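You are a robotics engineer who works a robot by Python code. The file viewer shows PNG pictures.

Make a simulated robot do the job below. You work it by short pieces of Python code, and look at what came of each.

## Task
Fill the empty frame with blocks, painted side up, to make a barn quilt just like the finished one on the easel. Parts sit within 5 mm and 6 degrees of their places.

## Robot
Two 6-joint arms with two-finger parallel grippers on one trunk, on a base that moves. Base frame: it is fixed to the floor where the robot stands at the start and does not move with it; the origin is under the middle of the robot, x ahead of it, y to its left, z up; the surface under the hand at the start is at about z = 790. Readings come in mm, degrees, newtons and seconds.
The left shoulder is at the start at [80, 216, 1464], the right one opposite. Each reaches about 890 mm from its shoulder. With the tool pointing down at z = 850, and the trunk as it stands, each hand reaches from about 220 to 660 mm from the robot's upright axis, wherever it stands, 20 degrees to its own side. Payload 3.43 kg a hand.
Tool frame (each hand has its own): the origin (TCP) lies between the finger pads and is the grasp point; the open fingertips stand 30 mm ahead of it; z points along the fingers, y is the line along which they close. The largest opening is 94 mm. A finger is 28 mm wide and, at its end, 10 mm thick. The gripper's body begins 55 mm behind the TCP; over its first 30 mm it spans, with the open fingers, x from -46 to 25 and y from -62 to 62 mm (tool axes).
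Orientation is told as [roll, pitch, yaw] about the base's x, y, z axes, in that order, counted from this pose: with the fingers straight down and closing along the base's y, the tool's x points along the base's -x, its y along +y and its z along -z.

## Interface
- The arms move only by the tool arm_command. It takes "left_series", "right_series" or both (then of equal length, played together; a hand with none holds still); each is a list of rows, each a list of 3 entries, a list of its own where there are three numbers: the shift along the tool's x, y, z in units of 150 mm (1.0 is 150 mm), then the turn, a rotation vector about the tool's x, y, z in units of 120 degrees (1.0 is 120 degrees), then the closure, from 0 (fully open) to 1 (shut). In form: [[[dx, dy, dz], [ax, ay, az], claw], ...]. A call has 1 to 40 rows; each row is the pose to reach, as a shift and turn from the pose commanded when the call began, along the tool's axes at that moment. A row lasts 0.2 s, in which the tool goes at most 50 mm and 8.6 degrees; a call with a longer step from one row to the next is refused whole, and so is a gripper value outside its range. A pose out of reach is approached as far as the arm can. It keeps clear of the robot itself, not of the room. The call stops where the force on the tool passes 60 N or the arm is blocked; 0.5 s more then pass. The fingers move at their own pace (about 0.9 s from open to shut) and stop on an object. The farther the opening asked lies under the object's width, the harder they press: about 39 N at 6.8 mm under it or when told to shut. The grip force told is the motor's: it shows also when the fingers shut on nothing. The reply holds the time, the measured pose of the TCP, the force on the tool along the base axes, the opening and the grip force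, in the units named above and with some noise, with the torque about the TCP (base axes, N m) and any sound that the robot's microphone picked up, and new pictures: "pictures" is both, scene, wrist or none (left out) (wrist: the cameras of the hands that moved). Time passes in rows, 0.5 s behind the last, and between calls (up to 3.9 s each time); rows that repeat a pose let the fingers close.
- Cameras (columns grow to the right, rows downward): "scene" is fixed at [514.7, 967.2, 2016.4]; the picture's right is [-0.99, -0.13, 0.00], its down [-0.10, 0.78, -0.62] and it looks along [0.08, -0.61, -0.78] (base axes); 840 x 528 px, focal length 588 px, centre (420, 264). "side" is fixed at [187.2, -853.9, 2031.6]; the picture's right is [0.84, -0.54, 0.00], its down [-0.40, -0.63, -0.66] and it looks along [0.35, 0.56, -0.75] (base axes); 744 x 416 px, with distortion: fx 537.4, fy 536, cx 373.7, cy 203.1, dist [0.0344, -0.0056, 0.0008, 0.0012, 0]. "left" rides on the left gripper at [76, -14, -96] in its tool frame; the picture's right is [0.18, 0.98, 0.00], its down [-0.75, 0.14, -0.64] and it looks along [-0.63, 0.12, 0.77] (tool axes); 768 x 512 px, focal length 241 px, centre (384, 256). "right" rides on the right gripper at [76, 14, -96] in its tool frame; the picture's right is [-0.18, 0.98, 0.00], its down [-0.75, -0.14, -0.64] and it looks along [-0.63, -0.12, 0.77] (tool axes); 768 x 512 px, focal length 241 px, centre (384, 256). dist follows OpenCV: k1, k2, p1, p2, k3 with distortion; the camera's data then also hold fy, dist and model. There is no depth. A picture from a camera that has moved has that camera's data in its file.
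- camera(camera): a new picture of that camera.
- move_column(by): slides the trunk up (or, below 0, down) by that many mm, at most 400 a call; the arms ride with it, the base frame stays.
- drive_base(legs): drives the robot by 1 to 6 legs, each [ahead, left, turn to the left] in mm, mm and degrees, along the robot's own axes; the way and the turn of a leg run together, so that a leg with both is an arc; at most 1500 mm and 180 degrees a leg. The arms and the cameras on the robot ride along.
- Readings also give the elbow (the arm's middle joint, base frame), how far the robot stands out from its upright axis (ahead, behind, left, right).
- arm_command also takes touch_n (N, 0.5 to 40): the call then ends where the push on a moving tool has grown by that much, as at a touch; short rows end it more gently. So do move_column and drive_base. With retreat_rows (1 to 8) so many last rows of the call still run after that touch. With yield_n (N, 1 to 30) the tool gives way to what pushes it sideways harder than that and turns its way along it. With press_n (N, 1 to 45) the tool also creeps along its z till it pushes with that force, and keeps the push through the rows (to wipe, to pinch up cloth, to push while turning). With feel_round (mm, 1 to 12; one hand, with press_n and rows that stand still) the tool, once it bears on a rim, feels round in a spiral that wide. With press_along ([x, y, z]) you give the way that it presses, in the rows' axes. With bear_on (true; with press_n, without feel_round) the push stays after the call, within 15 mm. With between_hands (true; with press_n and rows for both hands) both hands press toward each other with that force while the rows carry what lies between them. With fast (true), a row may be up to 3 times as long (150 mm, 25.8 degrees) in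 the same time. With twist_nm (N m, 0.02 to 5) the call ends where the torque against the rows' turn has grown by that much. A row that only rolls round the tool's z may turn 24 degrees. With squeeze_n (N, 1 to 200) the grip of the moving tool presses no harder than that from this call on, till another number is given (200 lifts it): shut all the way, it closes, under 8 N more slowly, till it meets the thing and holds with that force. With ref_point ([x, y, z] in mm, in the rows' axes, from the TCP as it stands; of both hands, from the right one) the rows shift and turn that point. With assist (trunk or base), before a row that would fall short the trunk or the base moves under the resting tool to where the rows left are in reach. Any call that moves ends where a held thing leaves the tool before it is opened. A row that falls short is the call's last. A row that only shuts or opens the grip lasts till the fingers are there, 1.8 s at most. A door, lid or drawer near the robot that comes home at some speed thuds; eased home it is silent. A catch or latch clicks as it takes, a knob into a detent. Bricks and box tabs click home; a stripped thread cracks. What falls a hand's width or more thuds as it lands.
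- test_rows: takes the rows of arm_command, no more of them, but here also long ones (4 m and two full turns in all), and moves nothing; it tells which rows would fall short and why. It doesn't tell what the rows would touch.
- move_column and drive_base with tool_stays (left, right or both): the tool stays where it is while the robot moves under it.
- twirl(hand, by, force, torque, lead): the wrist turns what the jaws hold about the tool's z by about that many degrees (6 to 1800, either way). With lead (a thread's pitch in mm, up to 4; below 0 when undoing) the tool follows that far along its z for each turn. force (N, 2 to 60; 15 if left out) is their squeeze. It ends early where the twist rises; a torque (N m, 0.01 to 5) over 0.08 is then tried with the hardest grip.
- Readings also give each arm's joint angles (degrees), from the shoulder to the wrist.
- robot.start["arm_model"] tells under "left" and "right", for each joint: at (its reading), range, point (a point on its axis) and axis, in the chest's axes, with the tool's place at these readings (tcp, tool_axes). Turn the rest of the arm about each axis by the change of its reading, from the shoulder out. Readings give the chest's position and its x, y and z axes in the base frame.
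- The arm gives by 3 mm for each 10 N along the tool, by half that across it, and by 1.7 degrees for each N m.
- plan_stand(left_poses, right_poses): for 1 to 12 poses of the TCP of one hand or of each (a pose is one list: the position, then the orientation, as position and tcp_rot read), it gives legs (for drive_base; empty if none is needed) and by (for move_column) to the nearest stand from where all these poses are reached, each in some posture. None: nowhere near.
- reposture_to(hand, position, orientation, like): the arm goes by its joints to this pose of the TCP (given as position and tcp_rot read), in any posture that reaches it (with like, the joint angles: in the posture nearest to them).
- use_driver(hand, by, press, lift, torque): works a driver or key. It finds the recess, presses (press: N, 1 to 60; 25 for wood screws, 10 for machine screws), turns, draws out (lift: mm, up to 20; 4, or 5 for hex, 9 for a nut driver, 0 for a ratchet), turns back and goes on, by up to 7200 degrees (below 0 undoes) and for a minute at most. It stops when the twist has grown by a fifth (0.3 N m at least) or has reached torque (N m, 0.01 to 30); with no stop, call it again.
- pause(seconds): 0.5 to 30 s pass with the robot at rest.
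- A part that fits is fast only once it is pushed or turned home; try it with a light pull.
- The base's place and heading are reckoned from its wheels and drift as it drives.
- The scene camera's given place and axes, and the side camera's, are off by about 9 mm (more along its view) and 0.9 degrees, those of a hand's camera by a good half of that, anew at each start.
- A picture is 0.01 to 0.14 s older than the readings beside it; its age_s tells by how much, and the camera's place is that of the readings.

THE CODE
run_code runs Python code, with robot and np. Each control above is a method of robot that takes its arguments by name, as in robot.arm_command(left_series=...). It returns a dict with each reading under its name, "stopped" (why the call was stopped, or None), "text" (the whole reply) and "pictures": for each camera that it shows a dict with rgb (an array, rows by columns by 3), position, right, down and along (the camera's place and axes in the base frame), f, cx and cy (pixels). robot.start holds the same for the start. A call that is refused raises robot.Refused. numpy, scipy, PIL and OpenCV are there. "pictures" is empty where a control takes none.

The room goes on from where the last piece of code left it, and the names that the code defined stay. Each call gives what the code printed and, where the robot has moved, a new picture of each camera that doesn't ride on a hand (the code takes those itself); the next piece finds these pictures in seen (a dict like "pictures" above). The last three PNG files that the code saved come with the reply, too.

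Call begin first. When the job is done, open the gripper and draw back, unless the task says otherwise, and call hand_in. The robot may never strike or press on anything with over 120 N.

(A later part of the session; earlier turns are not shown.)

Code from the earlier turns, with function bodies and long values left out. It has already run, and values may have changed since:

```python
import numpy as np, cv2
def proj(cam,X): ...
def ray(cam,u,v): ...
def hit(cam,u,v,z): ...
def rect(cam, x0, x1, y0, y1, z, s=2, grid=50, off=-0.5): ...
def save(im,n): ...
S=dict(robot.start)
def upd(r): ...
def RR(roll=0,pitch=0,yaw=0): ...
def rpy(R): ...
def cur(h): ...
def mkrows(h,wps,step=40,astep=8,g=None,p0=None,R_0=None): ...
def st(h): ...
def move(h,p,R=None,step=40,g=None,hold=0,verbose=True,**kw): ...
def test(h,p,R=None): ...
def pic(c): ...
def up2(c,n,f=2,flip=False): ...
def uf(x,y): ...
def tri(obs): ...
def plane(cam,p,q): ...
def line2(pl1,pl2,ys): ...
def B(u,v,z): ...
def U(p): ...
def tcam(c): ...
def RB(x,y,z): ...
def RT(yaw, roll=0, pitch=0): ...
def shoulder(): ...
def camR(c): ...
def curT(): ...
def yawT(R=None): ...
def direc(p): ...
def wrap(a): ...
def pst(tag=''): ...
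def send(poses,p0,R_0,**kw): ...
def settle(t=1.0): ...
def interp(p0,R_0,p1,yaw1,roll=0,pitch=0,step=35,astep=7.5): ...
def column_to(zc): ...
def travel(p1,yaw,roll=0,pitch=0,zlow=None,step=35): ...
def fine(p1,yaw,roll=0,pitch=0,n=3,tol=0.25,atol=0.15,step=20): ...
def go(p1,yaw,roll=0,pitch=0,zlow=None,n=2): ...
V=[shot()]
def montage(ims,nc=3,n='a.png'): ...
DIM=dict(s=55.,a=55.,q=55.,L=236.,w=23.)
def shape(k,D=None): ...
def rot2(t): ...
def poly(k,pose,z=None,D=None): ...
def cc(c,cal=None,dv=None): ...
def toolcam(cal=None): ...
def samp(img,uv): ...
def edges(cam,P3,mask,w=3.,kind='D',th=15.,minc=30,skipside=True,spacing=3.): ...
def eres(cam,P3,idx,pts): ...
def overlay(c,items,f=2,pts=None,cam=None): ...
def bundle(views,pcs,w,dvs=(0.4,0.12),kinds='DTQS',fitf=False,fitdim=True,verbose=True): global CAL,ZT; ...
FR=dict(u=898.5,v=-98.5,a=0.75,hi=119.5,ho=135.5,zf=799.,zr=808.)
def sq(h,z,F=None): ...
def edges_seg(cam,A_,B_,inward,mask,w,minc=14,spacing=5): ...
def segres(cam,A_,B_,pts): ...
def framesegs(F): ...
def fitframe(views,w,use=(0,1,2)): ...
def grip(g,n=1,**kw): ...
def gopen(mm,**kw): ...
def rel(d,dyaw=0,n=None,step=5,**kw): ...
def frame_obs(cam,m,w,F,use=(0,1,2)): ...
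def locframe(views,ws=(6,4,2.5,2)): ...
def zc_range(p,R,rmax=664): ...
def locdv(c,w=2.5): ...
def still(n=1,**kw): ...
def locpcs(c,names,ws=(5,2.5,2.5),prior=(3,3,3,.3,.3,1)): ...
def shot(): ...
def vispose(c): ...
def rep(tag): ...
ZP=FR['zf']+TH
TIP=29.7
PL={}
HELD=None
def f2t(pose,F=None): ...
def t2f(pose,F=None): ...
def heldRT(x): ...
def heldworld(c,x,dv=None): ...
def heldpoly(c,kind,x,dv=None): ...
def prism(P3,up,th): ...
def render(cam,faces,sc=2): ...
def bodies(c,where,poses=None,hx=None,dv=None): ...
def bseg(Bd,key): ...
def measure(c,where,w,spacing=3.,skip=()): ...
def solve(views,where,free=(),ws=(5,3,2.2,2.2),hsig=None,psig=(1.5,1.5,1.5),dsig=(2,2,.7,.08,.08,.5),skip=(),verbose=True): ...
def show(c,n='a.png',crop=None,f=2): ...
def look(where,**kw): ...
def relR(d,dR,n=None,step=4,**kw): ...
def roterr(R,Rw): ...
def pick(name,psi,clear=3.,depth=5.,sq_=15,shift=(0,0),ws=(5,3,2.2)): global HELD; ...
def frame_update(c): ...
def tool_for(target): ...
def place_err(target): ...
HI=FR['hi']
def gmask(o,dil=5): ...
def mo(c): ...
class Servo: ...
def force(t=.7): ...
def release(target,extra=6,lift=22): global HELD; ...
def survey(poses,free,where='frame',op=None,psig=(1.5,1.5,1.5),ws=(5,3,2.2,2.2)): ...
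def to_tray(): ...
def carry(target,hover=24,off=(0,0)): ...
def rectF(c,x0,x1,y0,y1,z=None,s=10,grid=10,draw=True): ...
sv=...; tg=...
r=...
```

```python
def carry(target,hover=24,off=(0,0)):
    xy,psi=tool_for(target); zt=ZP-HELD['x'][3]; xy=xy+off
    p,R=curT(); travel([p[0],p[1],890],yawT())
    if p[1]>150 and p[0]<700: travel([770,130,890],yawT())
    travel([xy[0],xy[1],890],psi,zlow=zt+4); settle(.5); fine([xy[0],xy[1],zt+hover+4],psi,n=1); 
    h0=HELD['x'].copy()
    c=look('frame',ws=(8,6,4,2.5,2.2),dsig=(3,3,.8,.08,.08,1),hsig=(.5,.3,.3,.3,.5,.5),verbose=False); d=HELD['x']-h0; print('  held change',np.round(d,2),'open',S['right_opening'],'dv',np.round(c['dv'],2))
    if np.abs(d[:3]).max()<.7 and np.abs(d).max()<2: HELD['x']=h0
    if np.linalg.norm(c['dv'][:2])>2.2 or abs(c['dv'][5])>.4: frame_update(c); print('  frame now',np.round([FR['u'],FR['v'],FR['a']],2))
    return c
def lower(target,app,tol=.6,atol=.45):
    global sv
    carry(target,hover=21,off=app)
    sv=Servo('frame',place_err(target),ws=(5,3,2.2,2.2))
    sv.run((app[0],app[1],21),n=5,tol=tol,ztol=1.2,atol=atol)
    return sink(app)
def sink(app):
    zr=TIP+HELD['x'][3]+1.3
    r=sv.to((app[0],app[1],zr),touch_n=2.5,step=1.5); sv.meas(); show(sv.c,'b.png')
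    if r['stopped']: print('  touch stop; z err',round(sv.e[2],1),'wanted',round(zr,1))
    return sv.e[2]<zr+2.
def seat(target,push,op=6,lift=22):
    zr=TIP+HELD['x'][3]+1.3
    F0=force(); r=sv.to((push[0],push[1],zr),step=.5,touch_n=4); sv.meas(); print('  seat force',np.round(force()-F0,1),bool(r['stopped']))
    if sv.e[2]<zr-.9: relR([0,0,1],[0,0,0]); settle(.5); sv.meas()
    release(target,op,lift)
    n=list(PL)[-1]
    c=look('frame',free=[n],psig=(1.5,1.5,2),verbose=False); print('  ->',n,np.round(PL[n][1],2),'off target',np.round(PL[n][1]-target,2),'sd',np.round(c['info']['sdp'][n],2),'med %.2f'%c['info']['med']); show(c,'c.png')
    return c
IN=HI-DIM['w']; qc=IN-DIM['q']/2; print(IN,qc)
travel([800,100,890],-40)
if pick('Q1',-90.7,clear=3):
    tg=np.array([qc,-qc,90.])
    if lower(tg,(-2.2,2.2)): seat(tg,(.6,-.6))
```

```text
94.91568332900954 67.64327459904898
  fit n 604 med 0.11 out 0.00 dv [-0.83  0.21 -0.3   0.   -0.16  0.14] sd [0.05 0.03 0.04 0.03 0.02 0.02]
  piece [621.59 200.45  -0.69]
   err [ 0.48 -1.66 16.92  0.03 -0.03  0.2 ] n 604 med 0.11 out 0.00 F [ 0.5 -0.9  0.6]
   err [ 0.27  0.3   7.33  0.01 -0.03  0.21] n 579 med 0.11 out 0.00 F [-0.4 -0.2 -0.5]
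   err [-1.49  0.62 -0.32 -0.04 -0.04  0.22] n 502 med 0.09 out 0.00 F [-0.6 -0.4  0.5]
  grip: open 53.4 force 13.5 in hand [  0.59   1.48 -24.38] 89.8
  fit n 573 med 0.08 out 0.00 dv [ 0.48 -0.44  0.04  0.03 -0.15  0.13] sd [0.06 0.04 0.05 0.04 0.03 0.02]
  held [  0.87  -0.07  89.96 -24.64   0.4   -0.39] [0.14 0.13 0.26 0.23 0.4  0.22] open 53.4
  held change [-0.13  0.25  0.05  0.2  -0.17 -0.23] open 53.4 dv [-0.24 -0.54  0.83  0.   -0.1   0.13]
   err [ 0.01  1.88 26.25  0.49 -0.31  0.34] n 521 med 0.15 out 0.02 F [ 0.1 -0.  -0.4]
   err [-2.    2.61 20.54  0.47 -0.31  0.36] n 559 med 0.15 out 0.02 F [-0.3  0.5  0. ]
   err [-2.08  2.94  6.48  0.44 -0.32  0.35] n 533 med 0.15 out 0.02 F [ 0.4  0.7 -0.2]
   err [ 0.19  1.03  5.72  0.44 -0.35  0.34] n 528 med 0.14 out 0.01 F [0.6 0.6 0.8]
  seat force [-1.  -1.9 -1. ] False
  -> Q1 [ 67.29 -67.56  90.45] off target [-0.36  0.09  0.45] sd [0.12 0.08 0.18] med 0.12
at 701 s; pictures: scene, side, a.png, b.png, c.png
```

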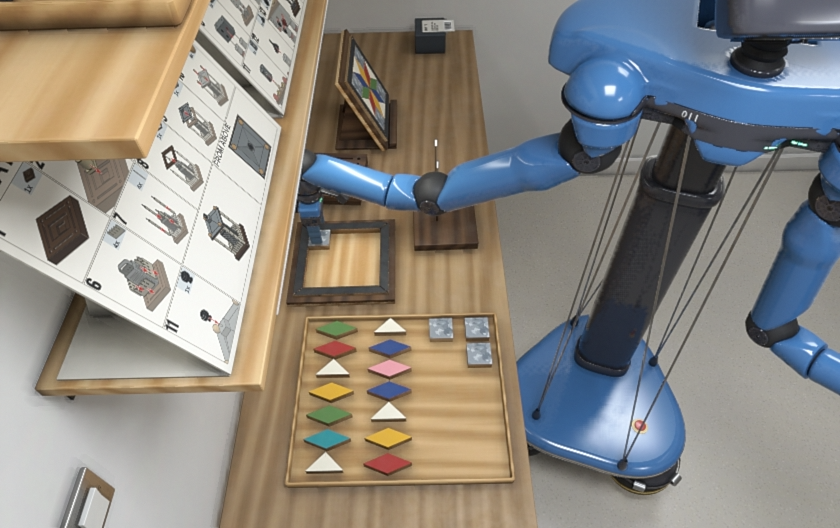

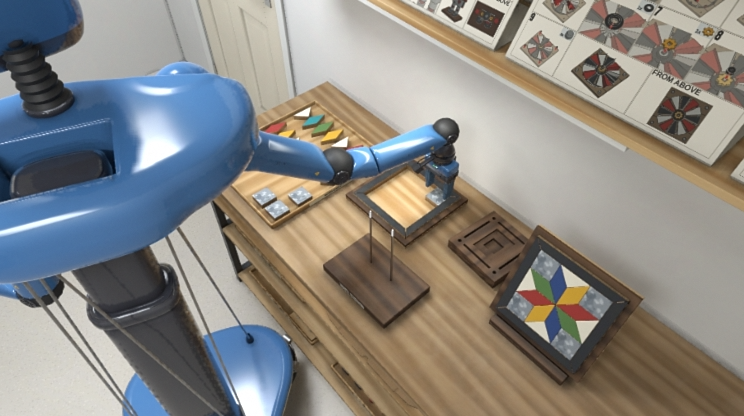

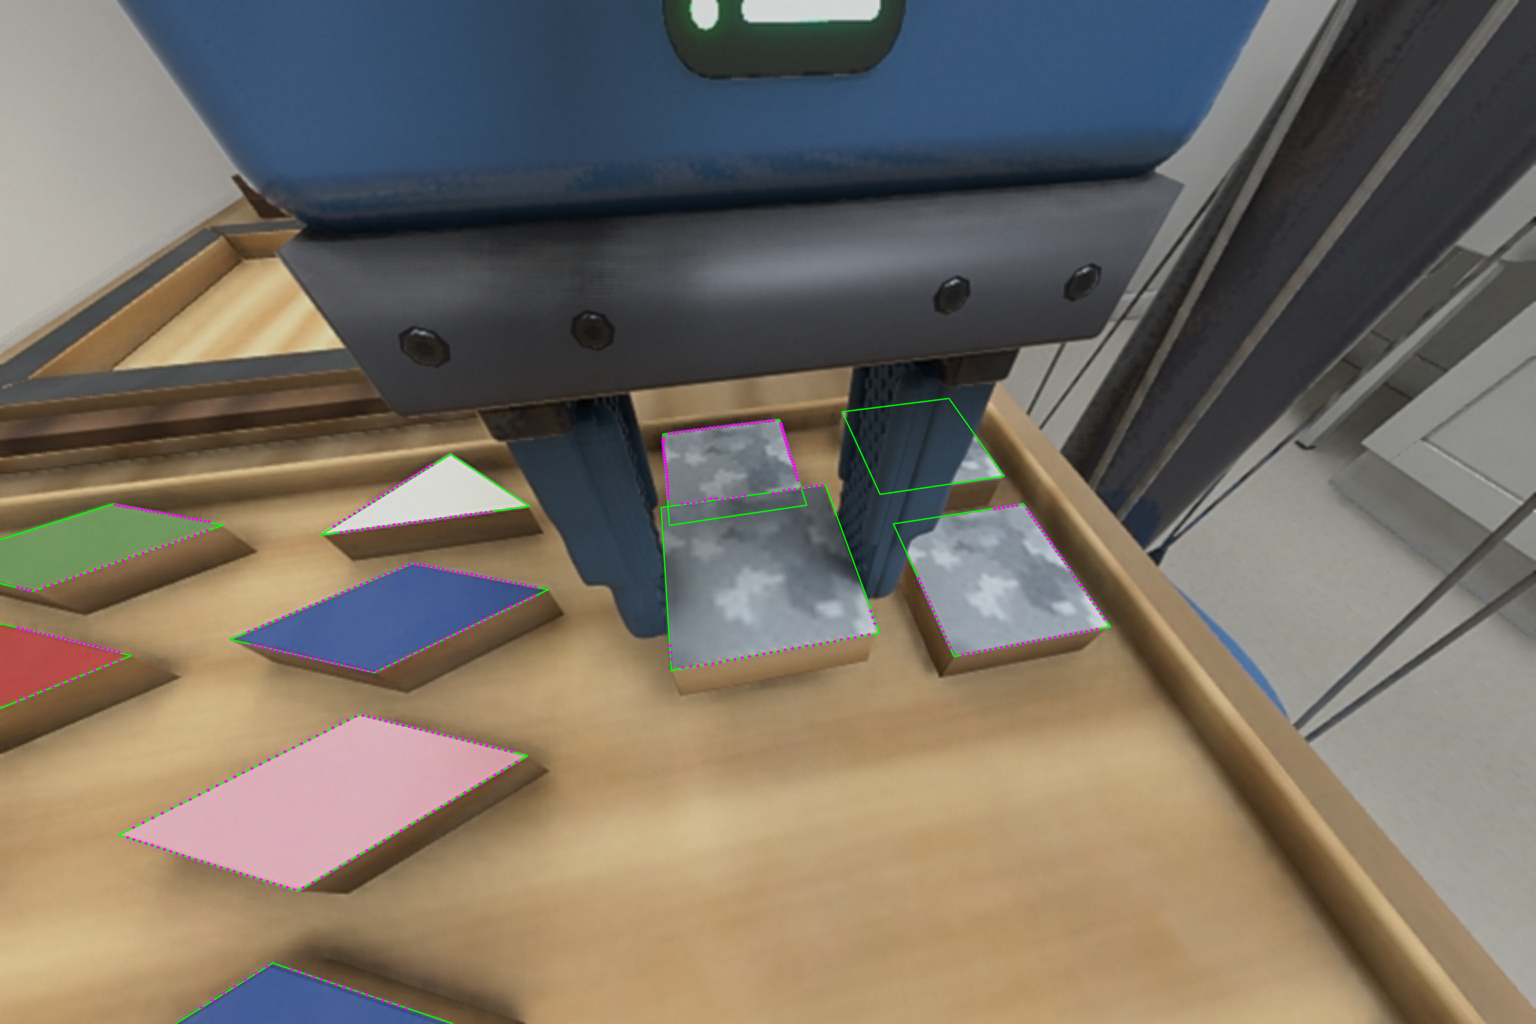

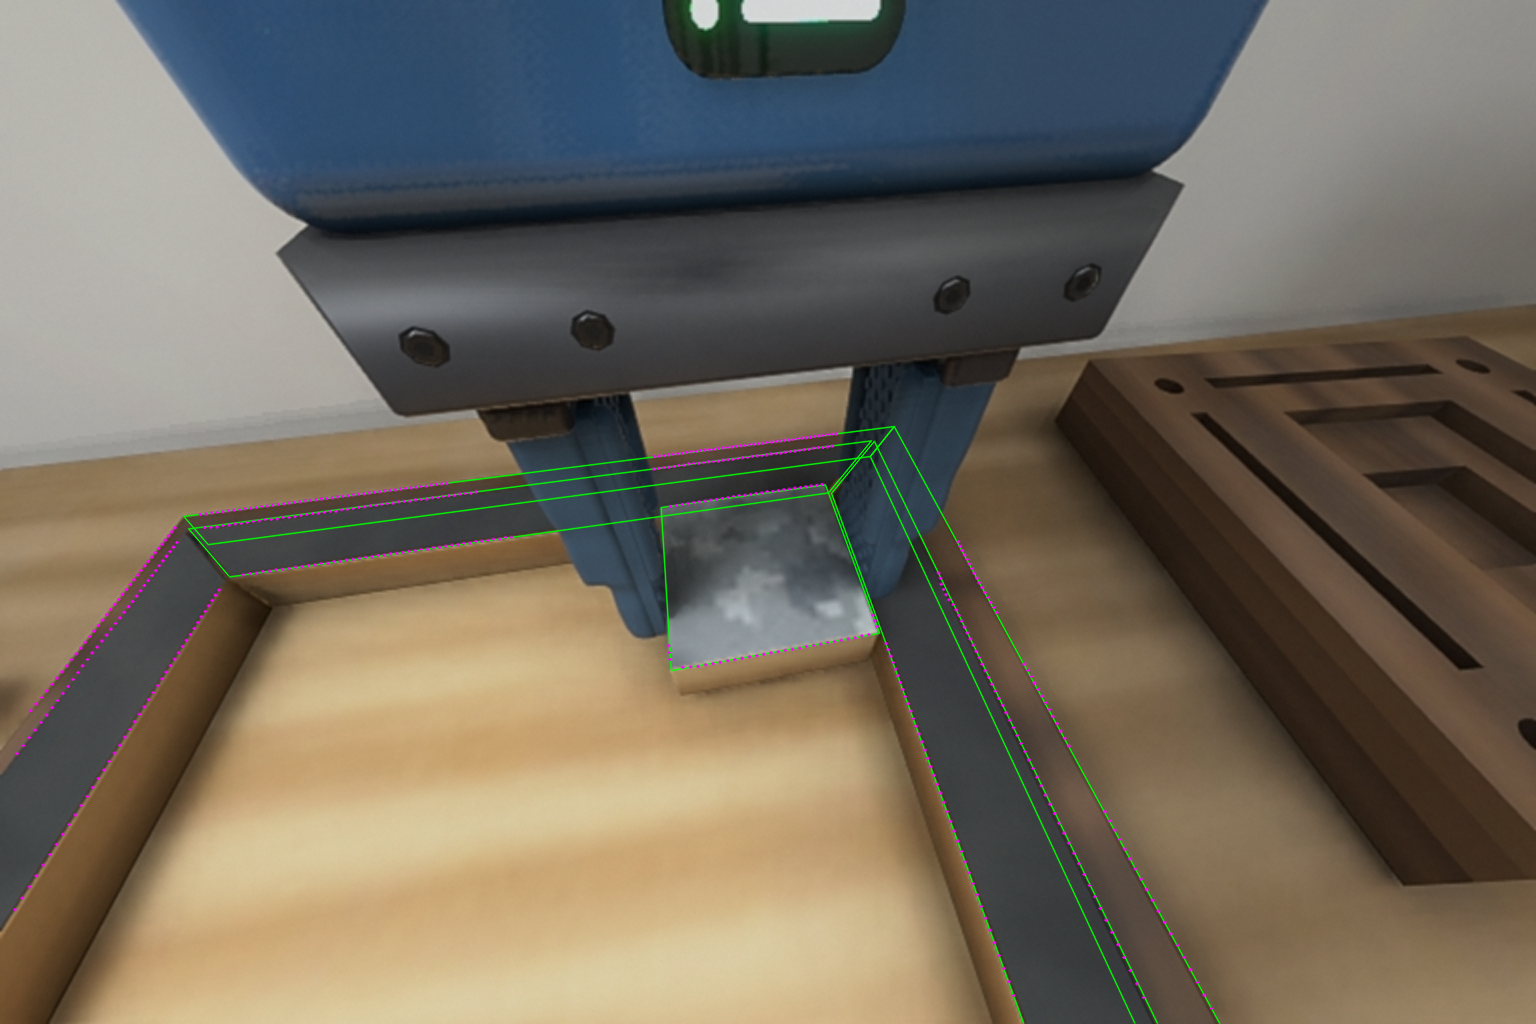

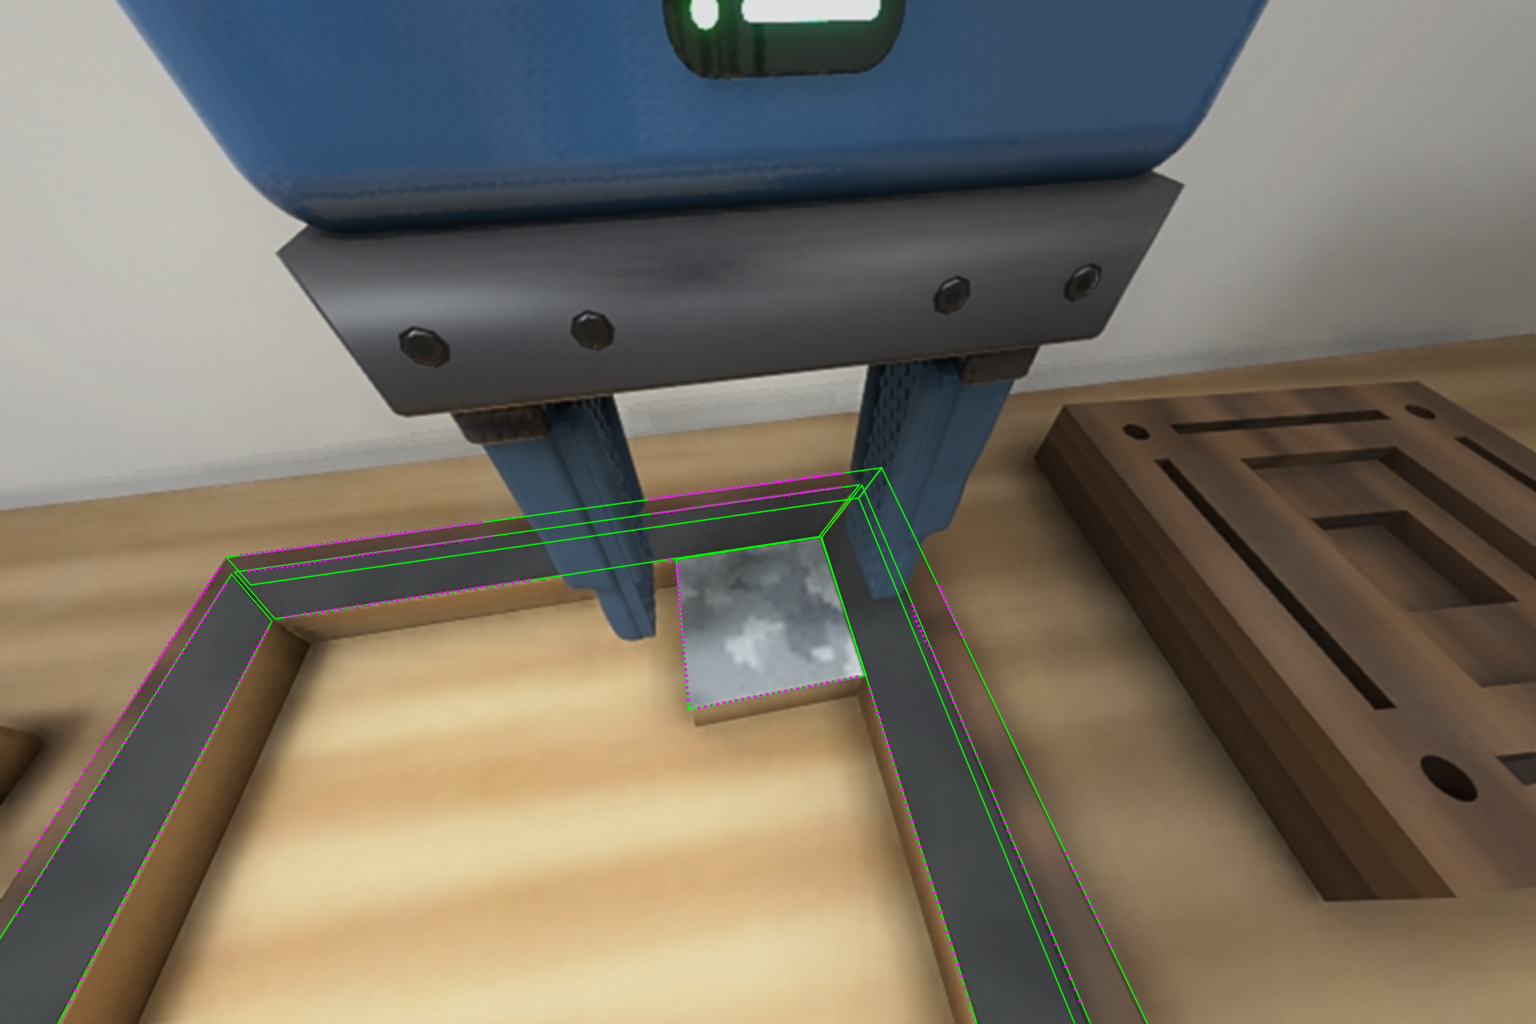

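```python
def square(n,sx,sy,clear=3):
    travel([800,60,890],-40)
    if not pick(n,-90.7,clear=clear): return False
    tg=np.array([sx*qc,sy*qc,90.])
    if not lower(tg,(-2.2*sx,-2.2*sy)): return False
    seat(tg,(.9*sx,.9*sy)); return True
print(square('Q2',1,1))
```

```text
fit n 496 med 0.16 out 0.01 dv [-0.07  0.23  1.15 -0.02 -0.06 -0.02] sd [0.05 0.02 0.04 0.04 0.02 0.01]
  piece [620.97 130.3   -0.64]
   err [ 0.76 -0.45 14.06  0.23  0.06  0.11] n 495 med 0.16 out 0.00 F [-0.1  0.4 -0.3]
   err [ 0.22 -1.46  8.72  0.23  0.05  0.12] n 481 med 0.17 out 0.01 F [ 0.4  0.1 -0.2]
   err [-0.28 -0.62  8.39  0.2   0.06  0.11] n 484 med 0.18 out 0.00 F [0.2 1.2 0.4]
   err [-0.34 -1.52  8.17  0.2   0.05  0.11] n 480 med 0.16 out 0.00 F [ 1.1 -0.7 -0.1]
   err [-1.25 -0.22  0.94  0.23  0.07  0.11] n 432 med 0.17 out 0.00 F [-0.1 -0.3  0.5]
   err [-0.27 -0.12  0.44  0.21  0.05  0.12] n 435 med 0.16 out 0.00 F [-0.8  0.2  0.2]
  grip: open 53.5 force 14.2 in hand [ -0.03   0.29 -25.14] 89.94
  fit n 476 med 0.14 out 0.01 dv [-0.55 -0.04  0.33  0.    0.05  0.03] sd [0.05 0.03 0.05 0.05 0.03 0.01]
  held [  0.26   0.07  89.95 -25.4    0.03  -0.32] [0.13 0.12 0.26 0.21 0.39 0.2 ] open 53.5
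  held change [-0.04  0.21 -0.01  0.15  0.08 -0.58] open 53.5 dv [-0.15  1.17  1.68  0.16 -0.04 -0.03]
   err [-1.83 -2.84 24.44  0.01 -0.29 -0.15] n 575 med 0.16 out 0.00 F [-0.1  0.2 -0.6]
   err [-1.74 -2.8  21.09  0.05 -0.26 -0.15] n 589 med 0.16 out 0.01 F [-0.9  0.1 -1.5]
   err [-2.69 -2.6  21.24  0.05 -0.29 -0.13] n 590 med 0.16 out 0.01 F [-0.4 -0.1 -0.4]
   err [-2.66 -2.62 21.27  0.05 -0.3  -0.13] n 586 med 0.15 out 0.01 F [ 0.   0.2 -1.2]
   err [-1.47 -2.59 20.89  0.04 -0.28 -0.14] n 589 med 0.16 out 0.01 F [-0.8  0.2 -0.2]
   err [-1.37 -1.54 20.51  0.05 -0.32 -0.13] n 574 med 0.15 out 0.00 F [ 0.6 -0.1  0.4]
   err [-2.4  -0.8   5.44  0.06 -0.22 -0.08] n 438 med 0.15 out 0.03 F [-0.6 -0.1 -0.2]
   err [ 0.49 -0.28  5.59 -0.05 -0.21  0.05] n 441 med 0.17 out 0.02 F [-0.7 -1.6 -0.4]
  seat force [-0.6 -3.   0. ] False
  -> Q2 [67.47 67.49 90.  ] off target [-0.17 -0.15  0.  ] sd [0.11 0.09 0.18] med 0.14
True
at 747 s; pictures: scene, side, a.png, b.png, c.png
```

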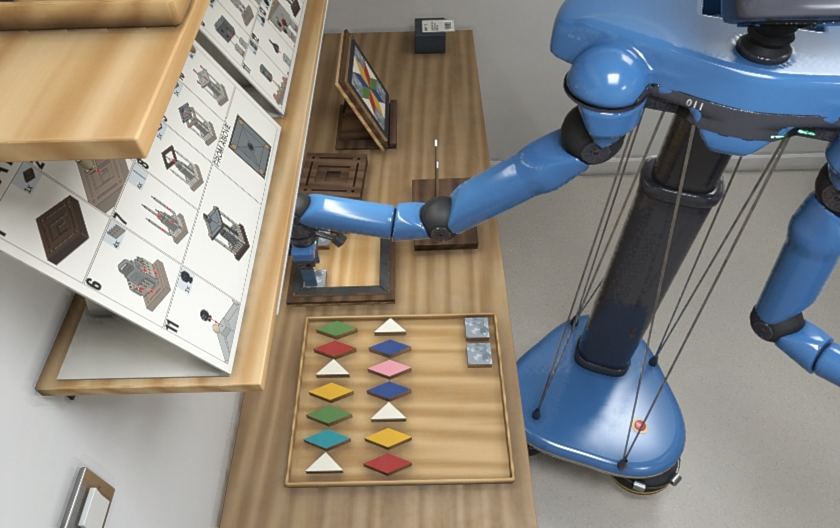

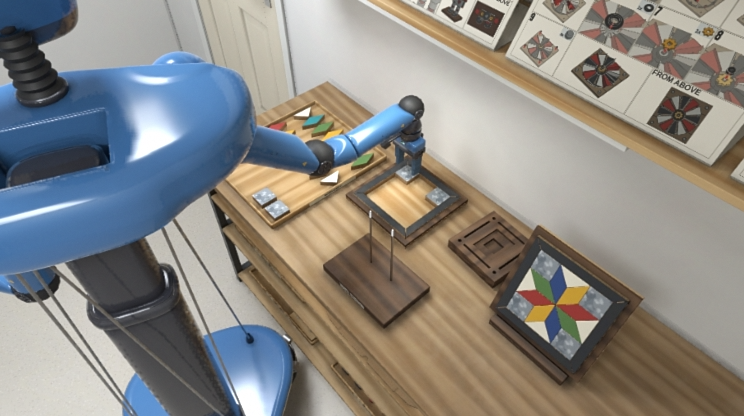

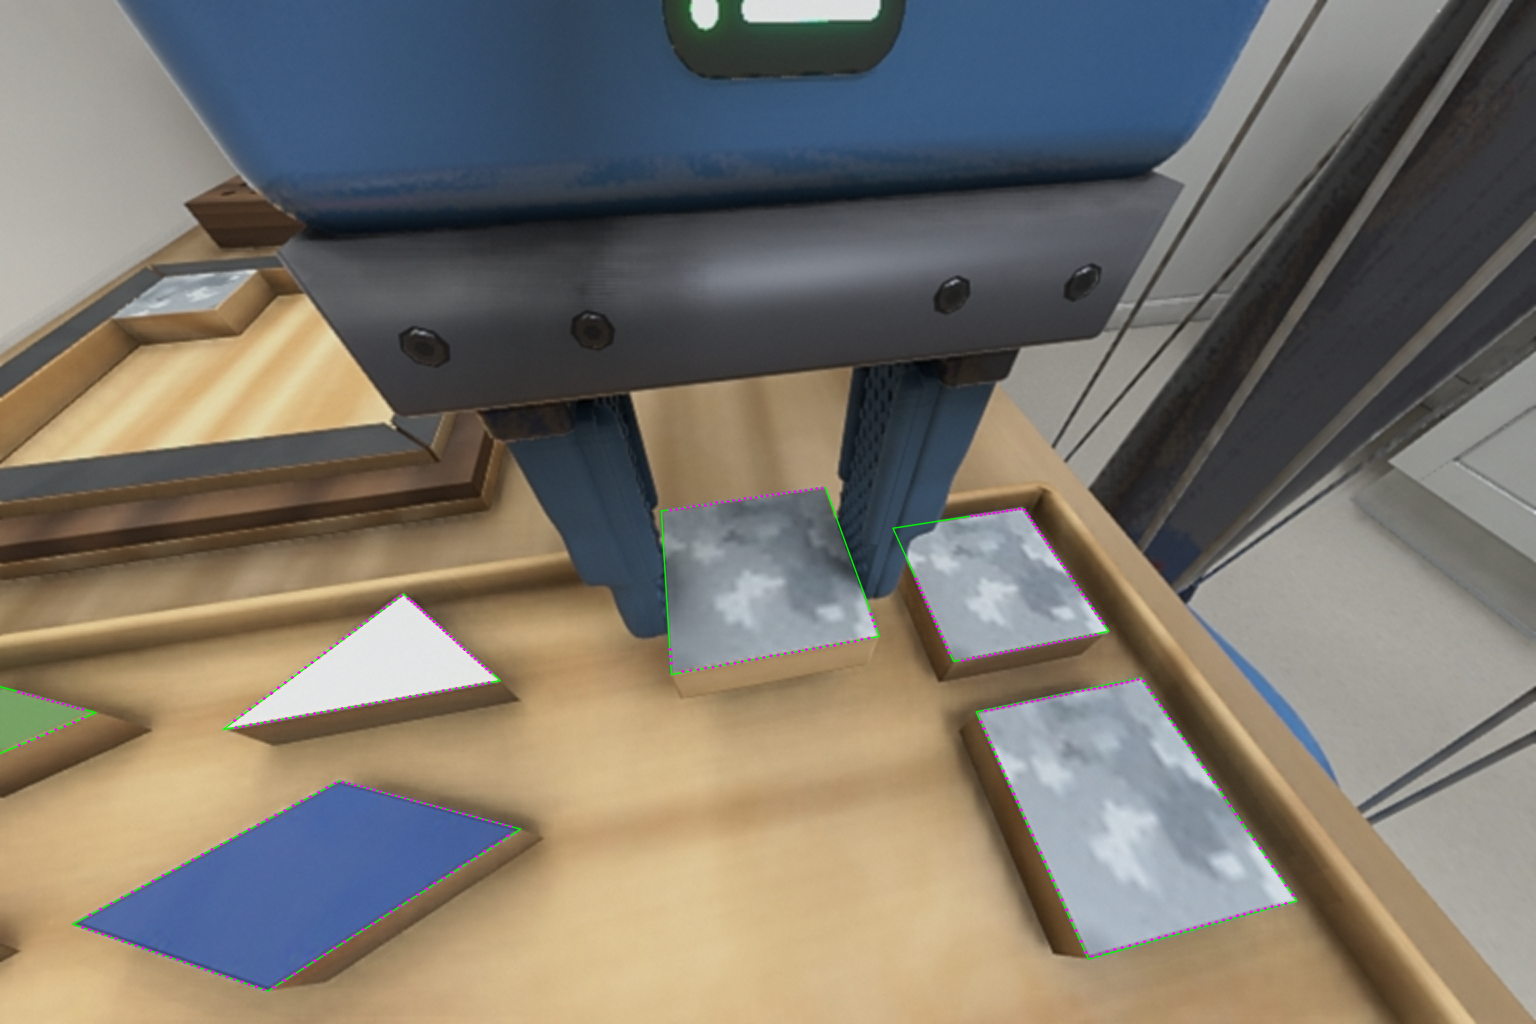

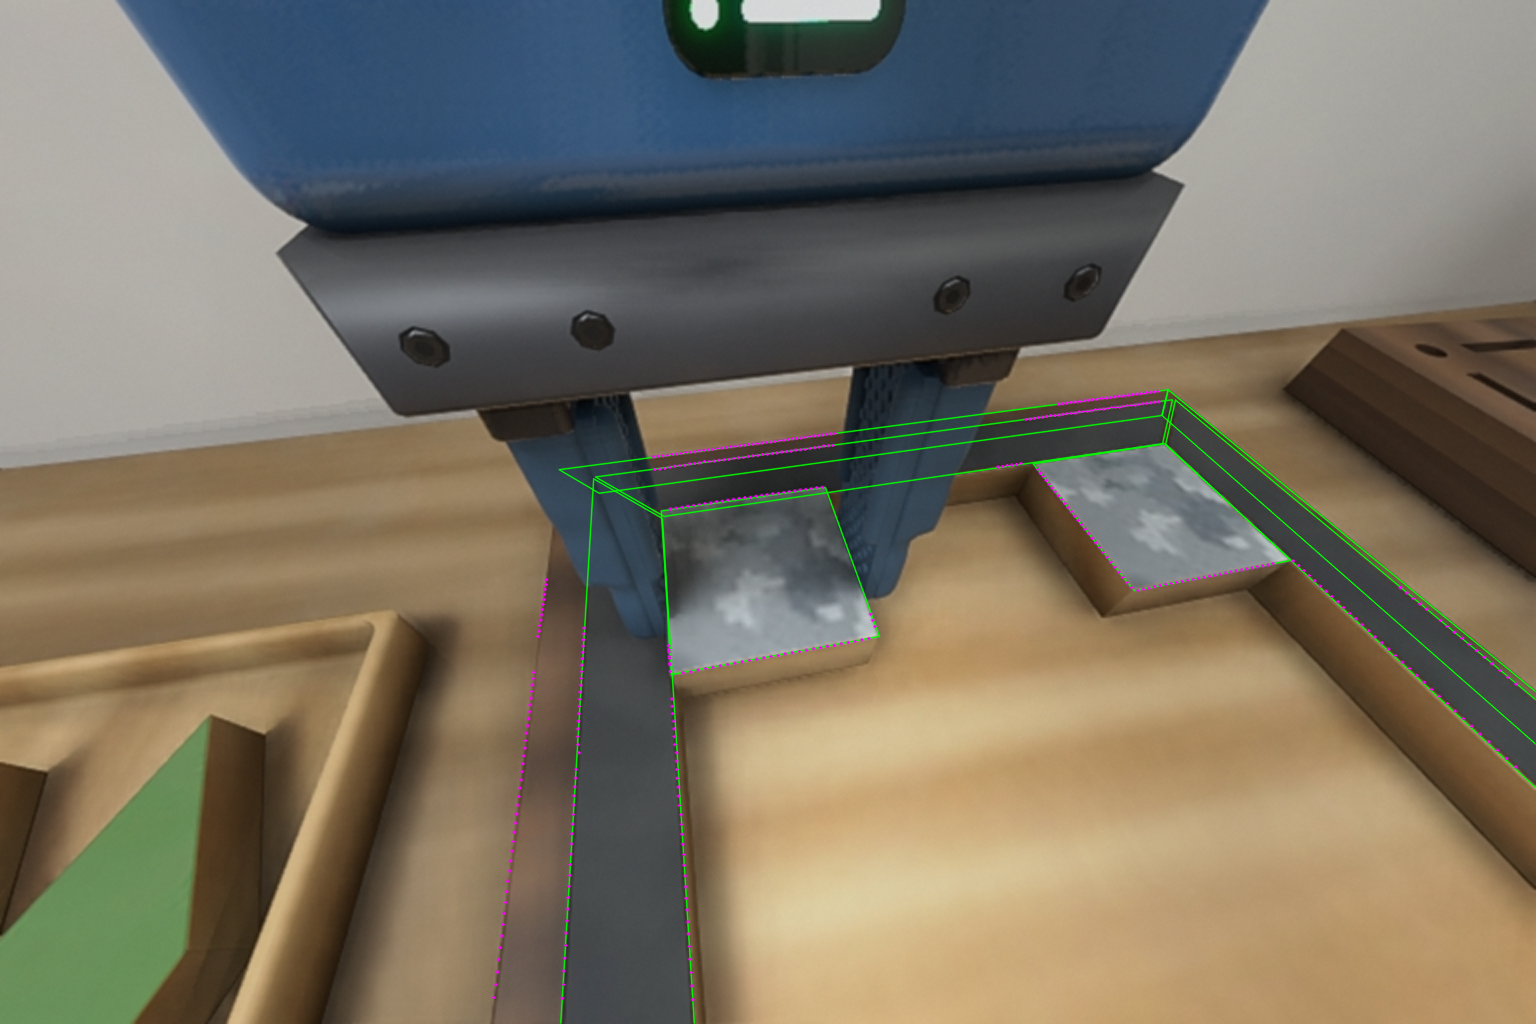

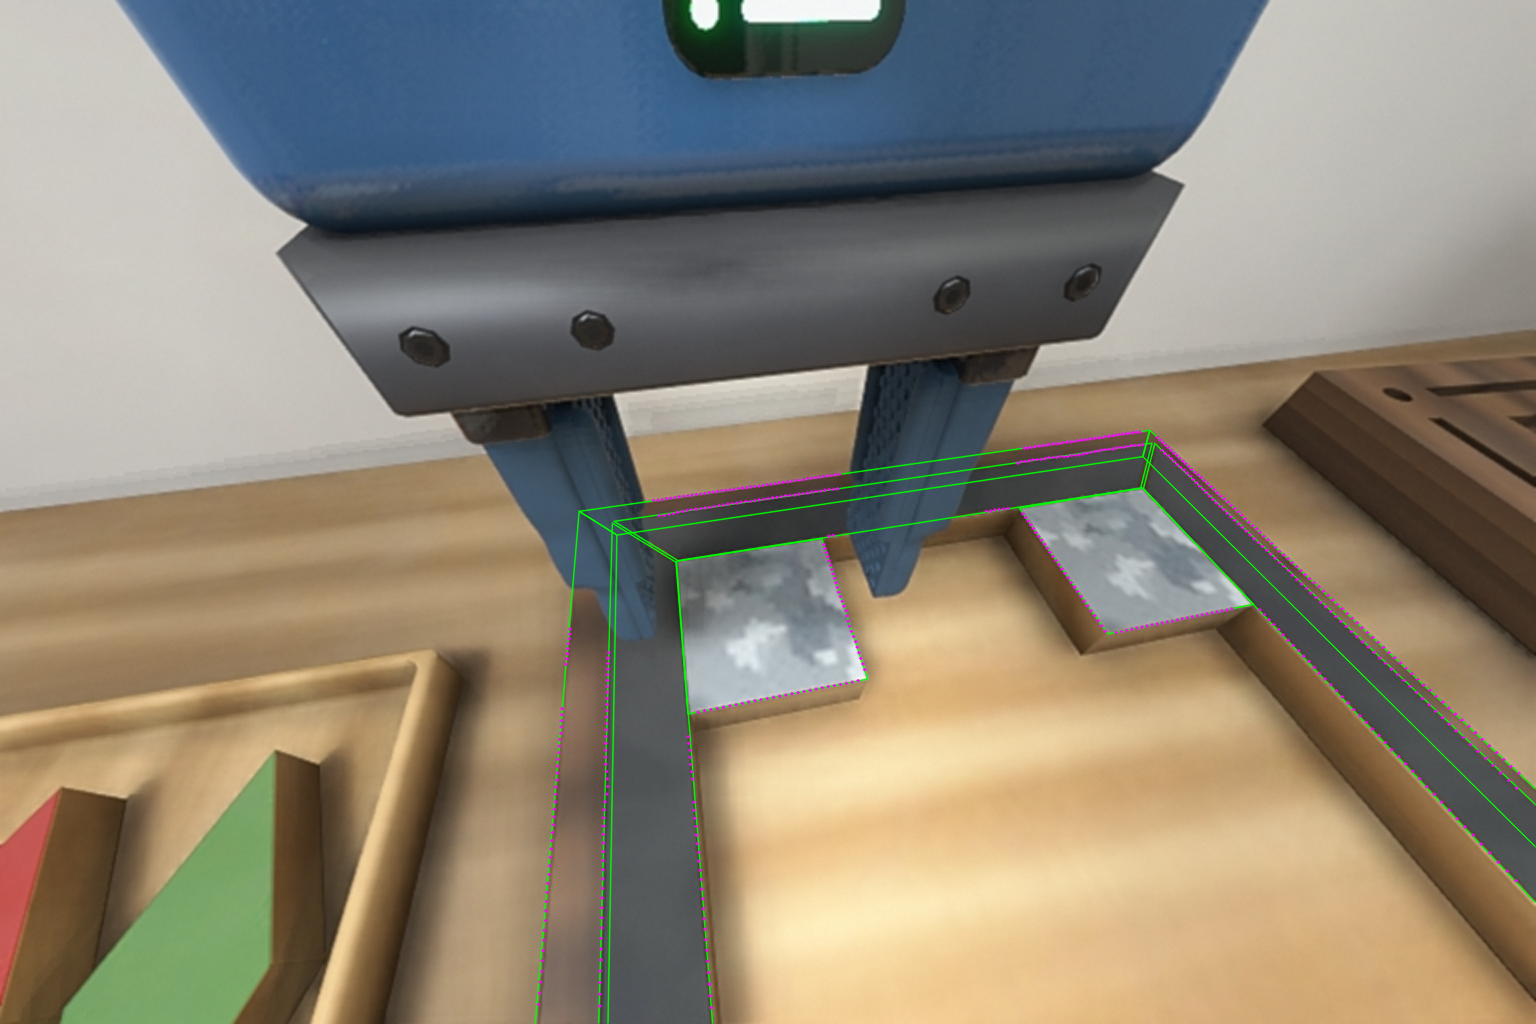

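```python
print(square('Q3',-1,-1,clear=2.3))
```

```text
fit n 335 med 0.16 out 0.00 dv [-0.45  0.38  0.65  0.08  0.08  0.02] sd [0.1  0.12 0.1  0.05 0.04 0.05]
  piece [536.32 201.49  -0.75]
   err [ 3.5  -1.5  16.31 -0.13  0.22  0.25] n 336 med 0.16 out 0.00 F [0.1 0.3 0.8]
   err [-0.8   2.16  8.11 -0.19  0.29  0.21] n 310 med 0.17 out 0.00 F [ 0.4 -0.4  1. ]
   err [-1.12 -0.56  8.31 -0.13  0.19  0.27] n 337 med 0.14 out 0.00 F [-0.4 -0.2  0. ]
   err [ 0.11 -0.37  8.26 -0.17  0.25  0.22] n 356 med 0.19 out 0.00 F [-0.5  0.2  0.8]
   err [-0.88 -0.81 -1.06 -0.17  0.26  0.23] n 240 med 0.17 out 0.00 F [0.  0.7 0.3]
   err [ 0.21 -0.74 -0.15 -0.09  0.26  0.21] n 257 med 0.16 out 0.00 F [-0.4  0.1  0.2]
  grip: open 53.8 force 13.6 in hand [ -0.78  -0.1  -24.55] 89.74
  fit n 300 med 0.11 out 0.00 dv [-0.83  0.49  0.25 -0.01  0.02 -0.09] sd [0.12 0.16 0.12 0.06 0.04 0.05]
  held [ -0.5   -0.07  90.06 -24.45   0.17  -0.66] [0.12 0.11 0.25 0.2  0.41 0.21] open 53.8
  held change [-0.23  0.21  0.02  0.24 -0.11 -0.15] open 53.8 dv [ 0.03  0.11  0.56 -0.01 -0.04  0.13]
   err [ 2.1   2.12 24.76  0.05 -1.05  0.2 ] n 779 med 0.24 out 0.04 F [ 0.4 -0.3 -0.4]
   err [ 2.39  1.05 21.36  0.13 -0.04 -0.23] n 734 med 0.29 out 0.10 F [ 0.2 -0.  -0.5]
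   err [ 2.51  2.61 21.47  0.17 -0.02 -0.25] n 747 med 0.27 out 0.07 F [-0.   1.2 -1.6]
   err [ 1.63  3.01  5.72  0.17 -0.02 -0.3 ] n 755 med 0.26 out 0.05 F [ 0.2  0.2 -0.7]
   err [ 0.29 -0.56  6.49  0.22 -0.15 -0.24] n 748 med 0.20 out 0.04 F [ 2.2 -0.   0.9]
  seat force [2.5 0.5 0.4] False
  -> Q3 [-67.51 -67.83  90.17] off target [ 0.13 -0.18  0.17] sd [0.12 0.11 0.22] med 0.25
True
at 789 s; pictures: scene, side, a.png, b.png, c.png
```

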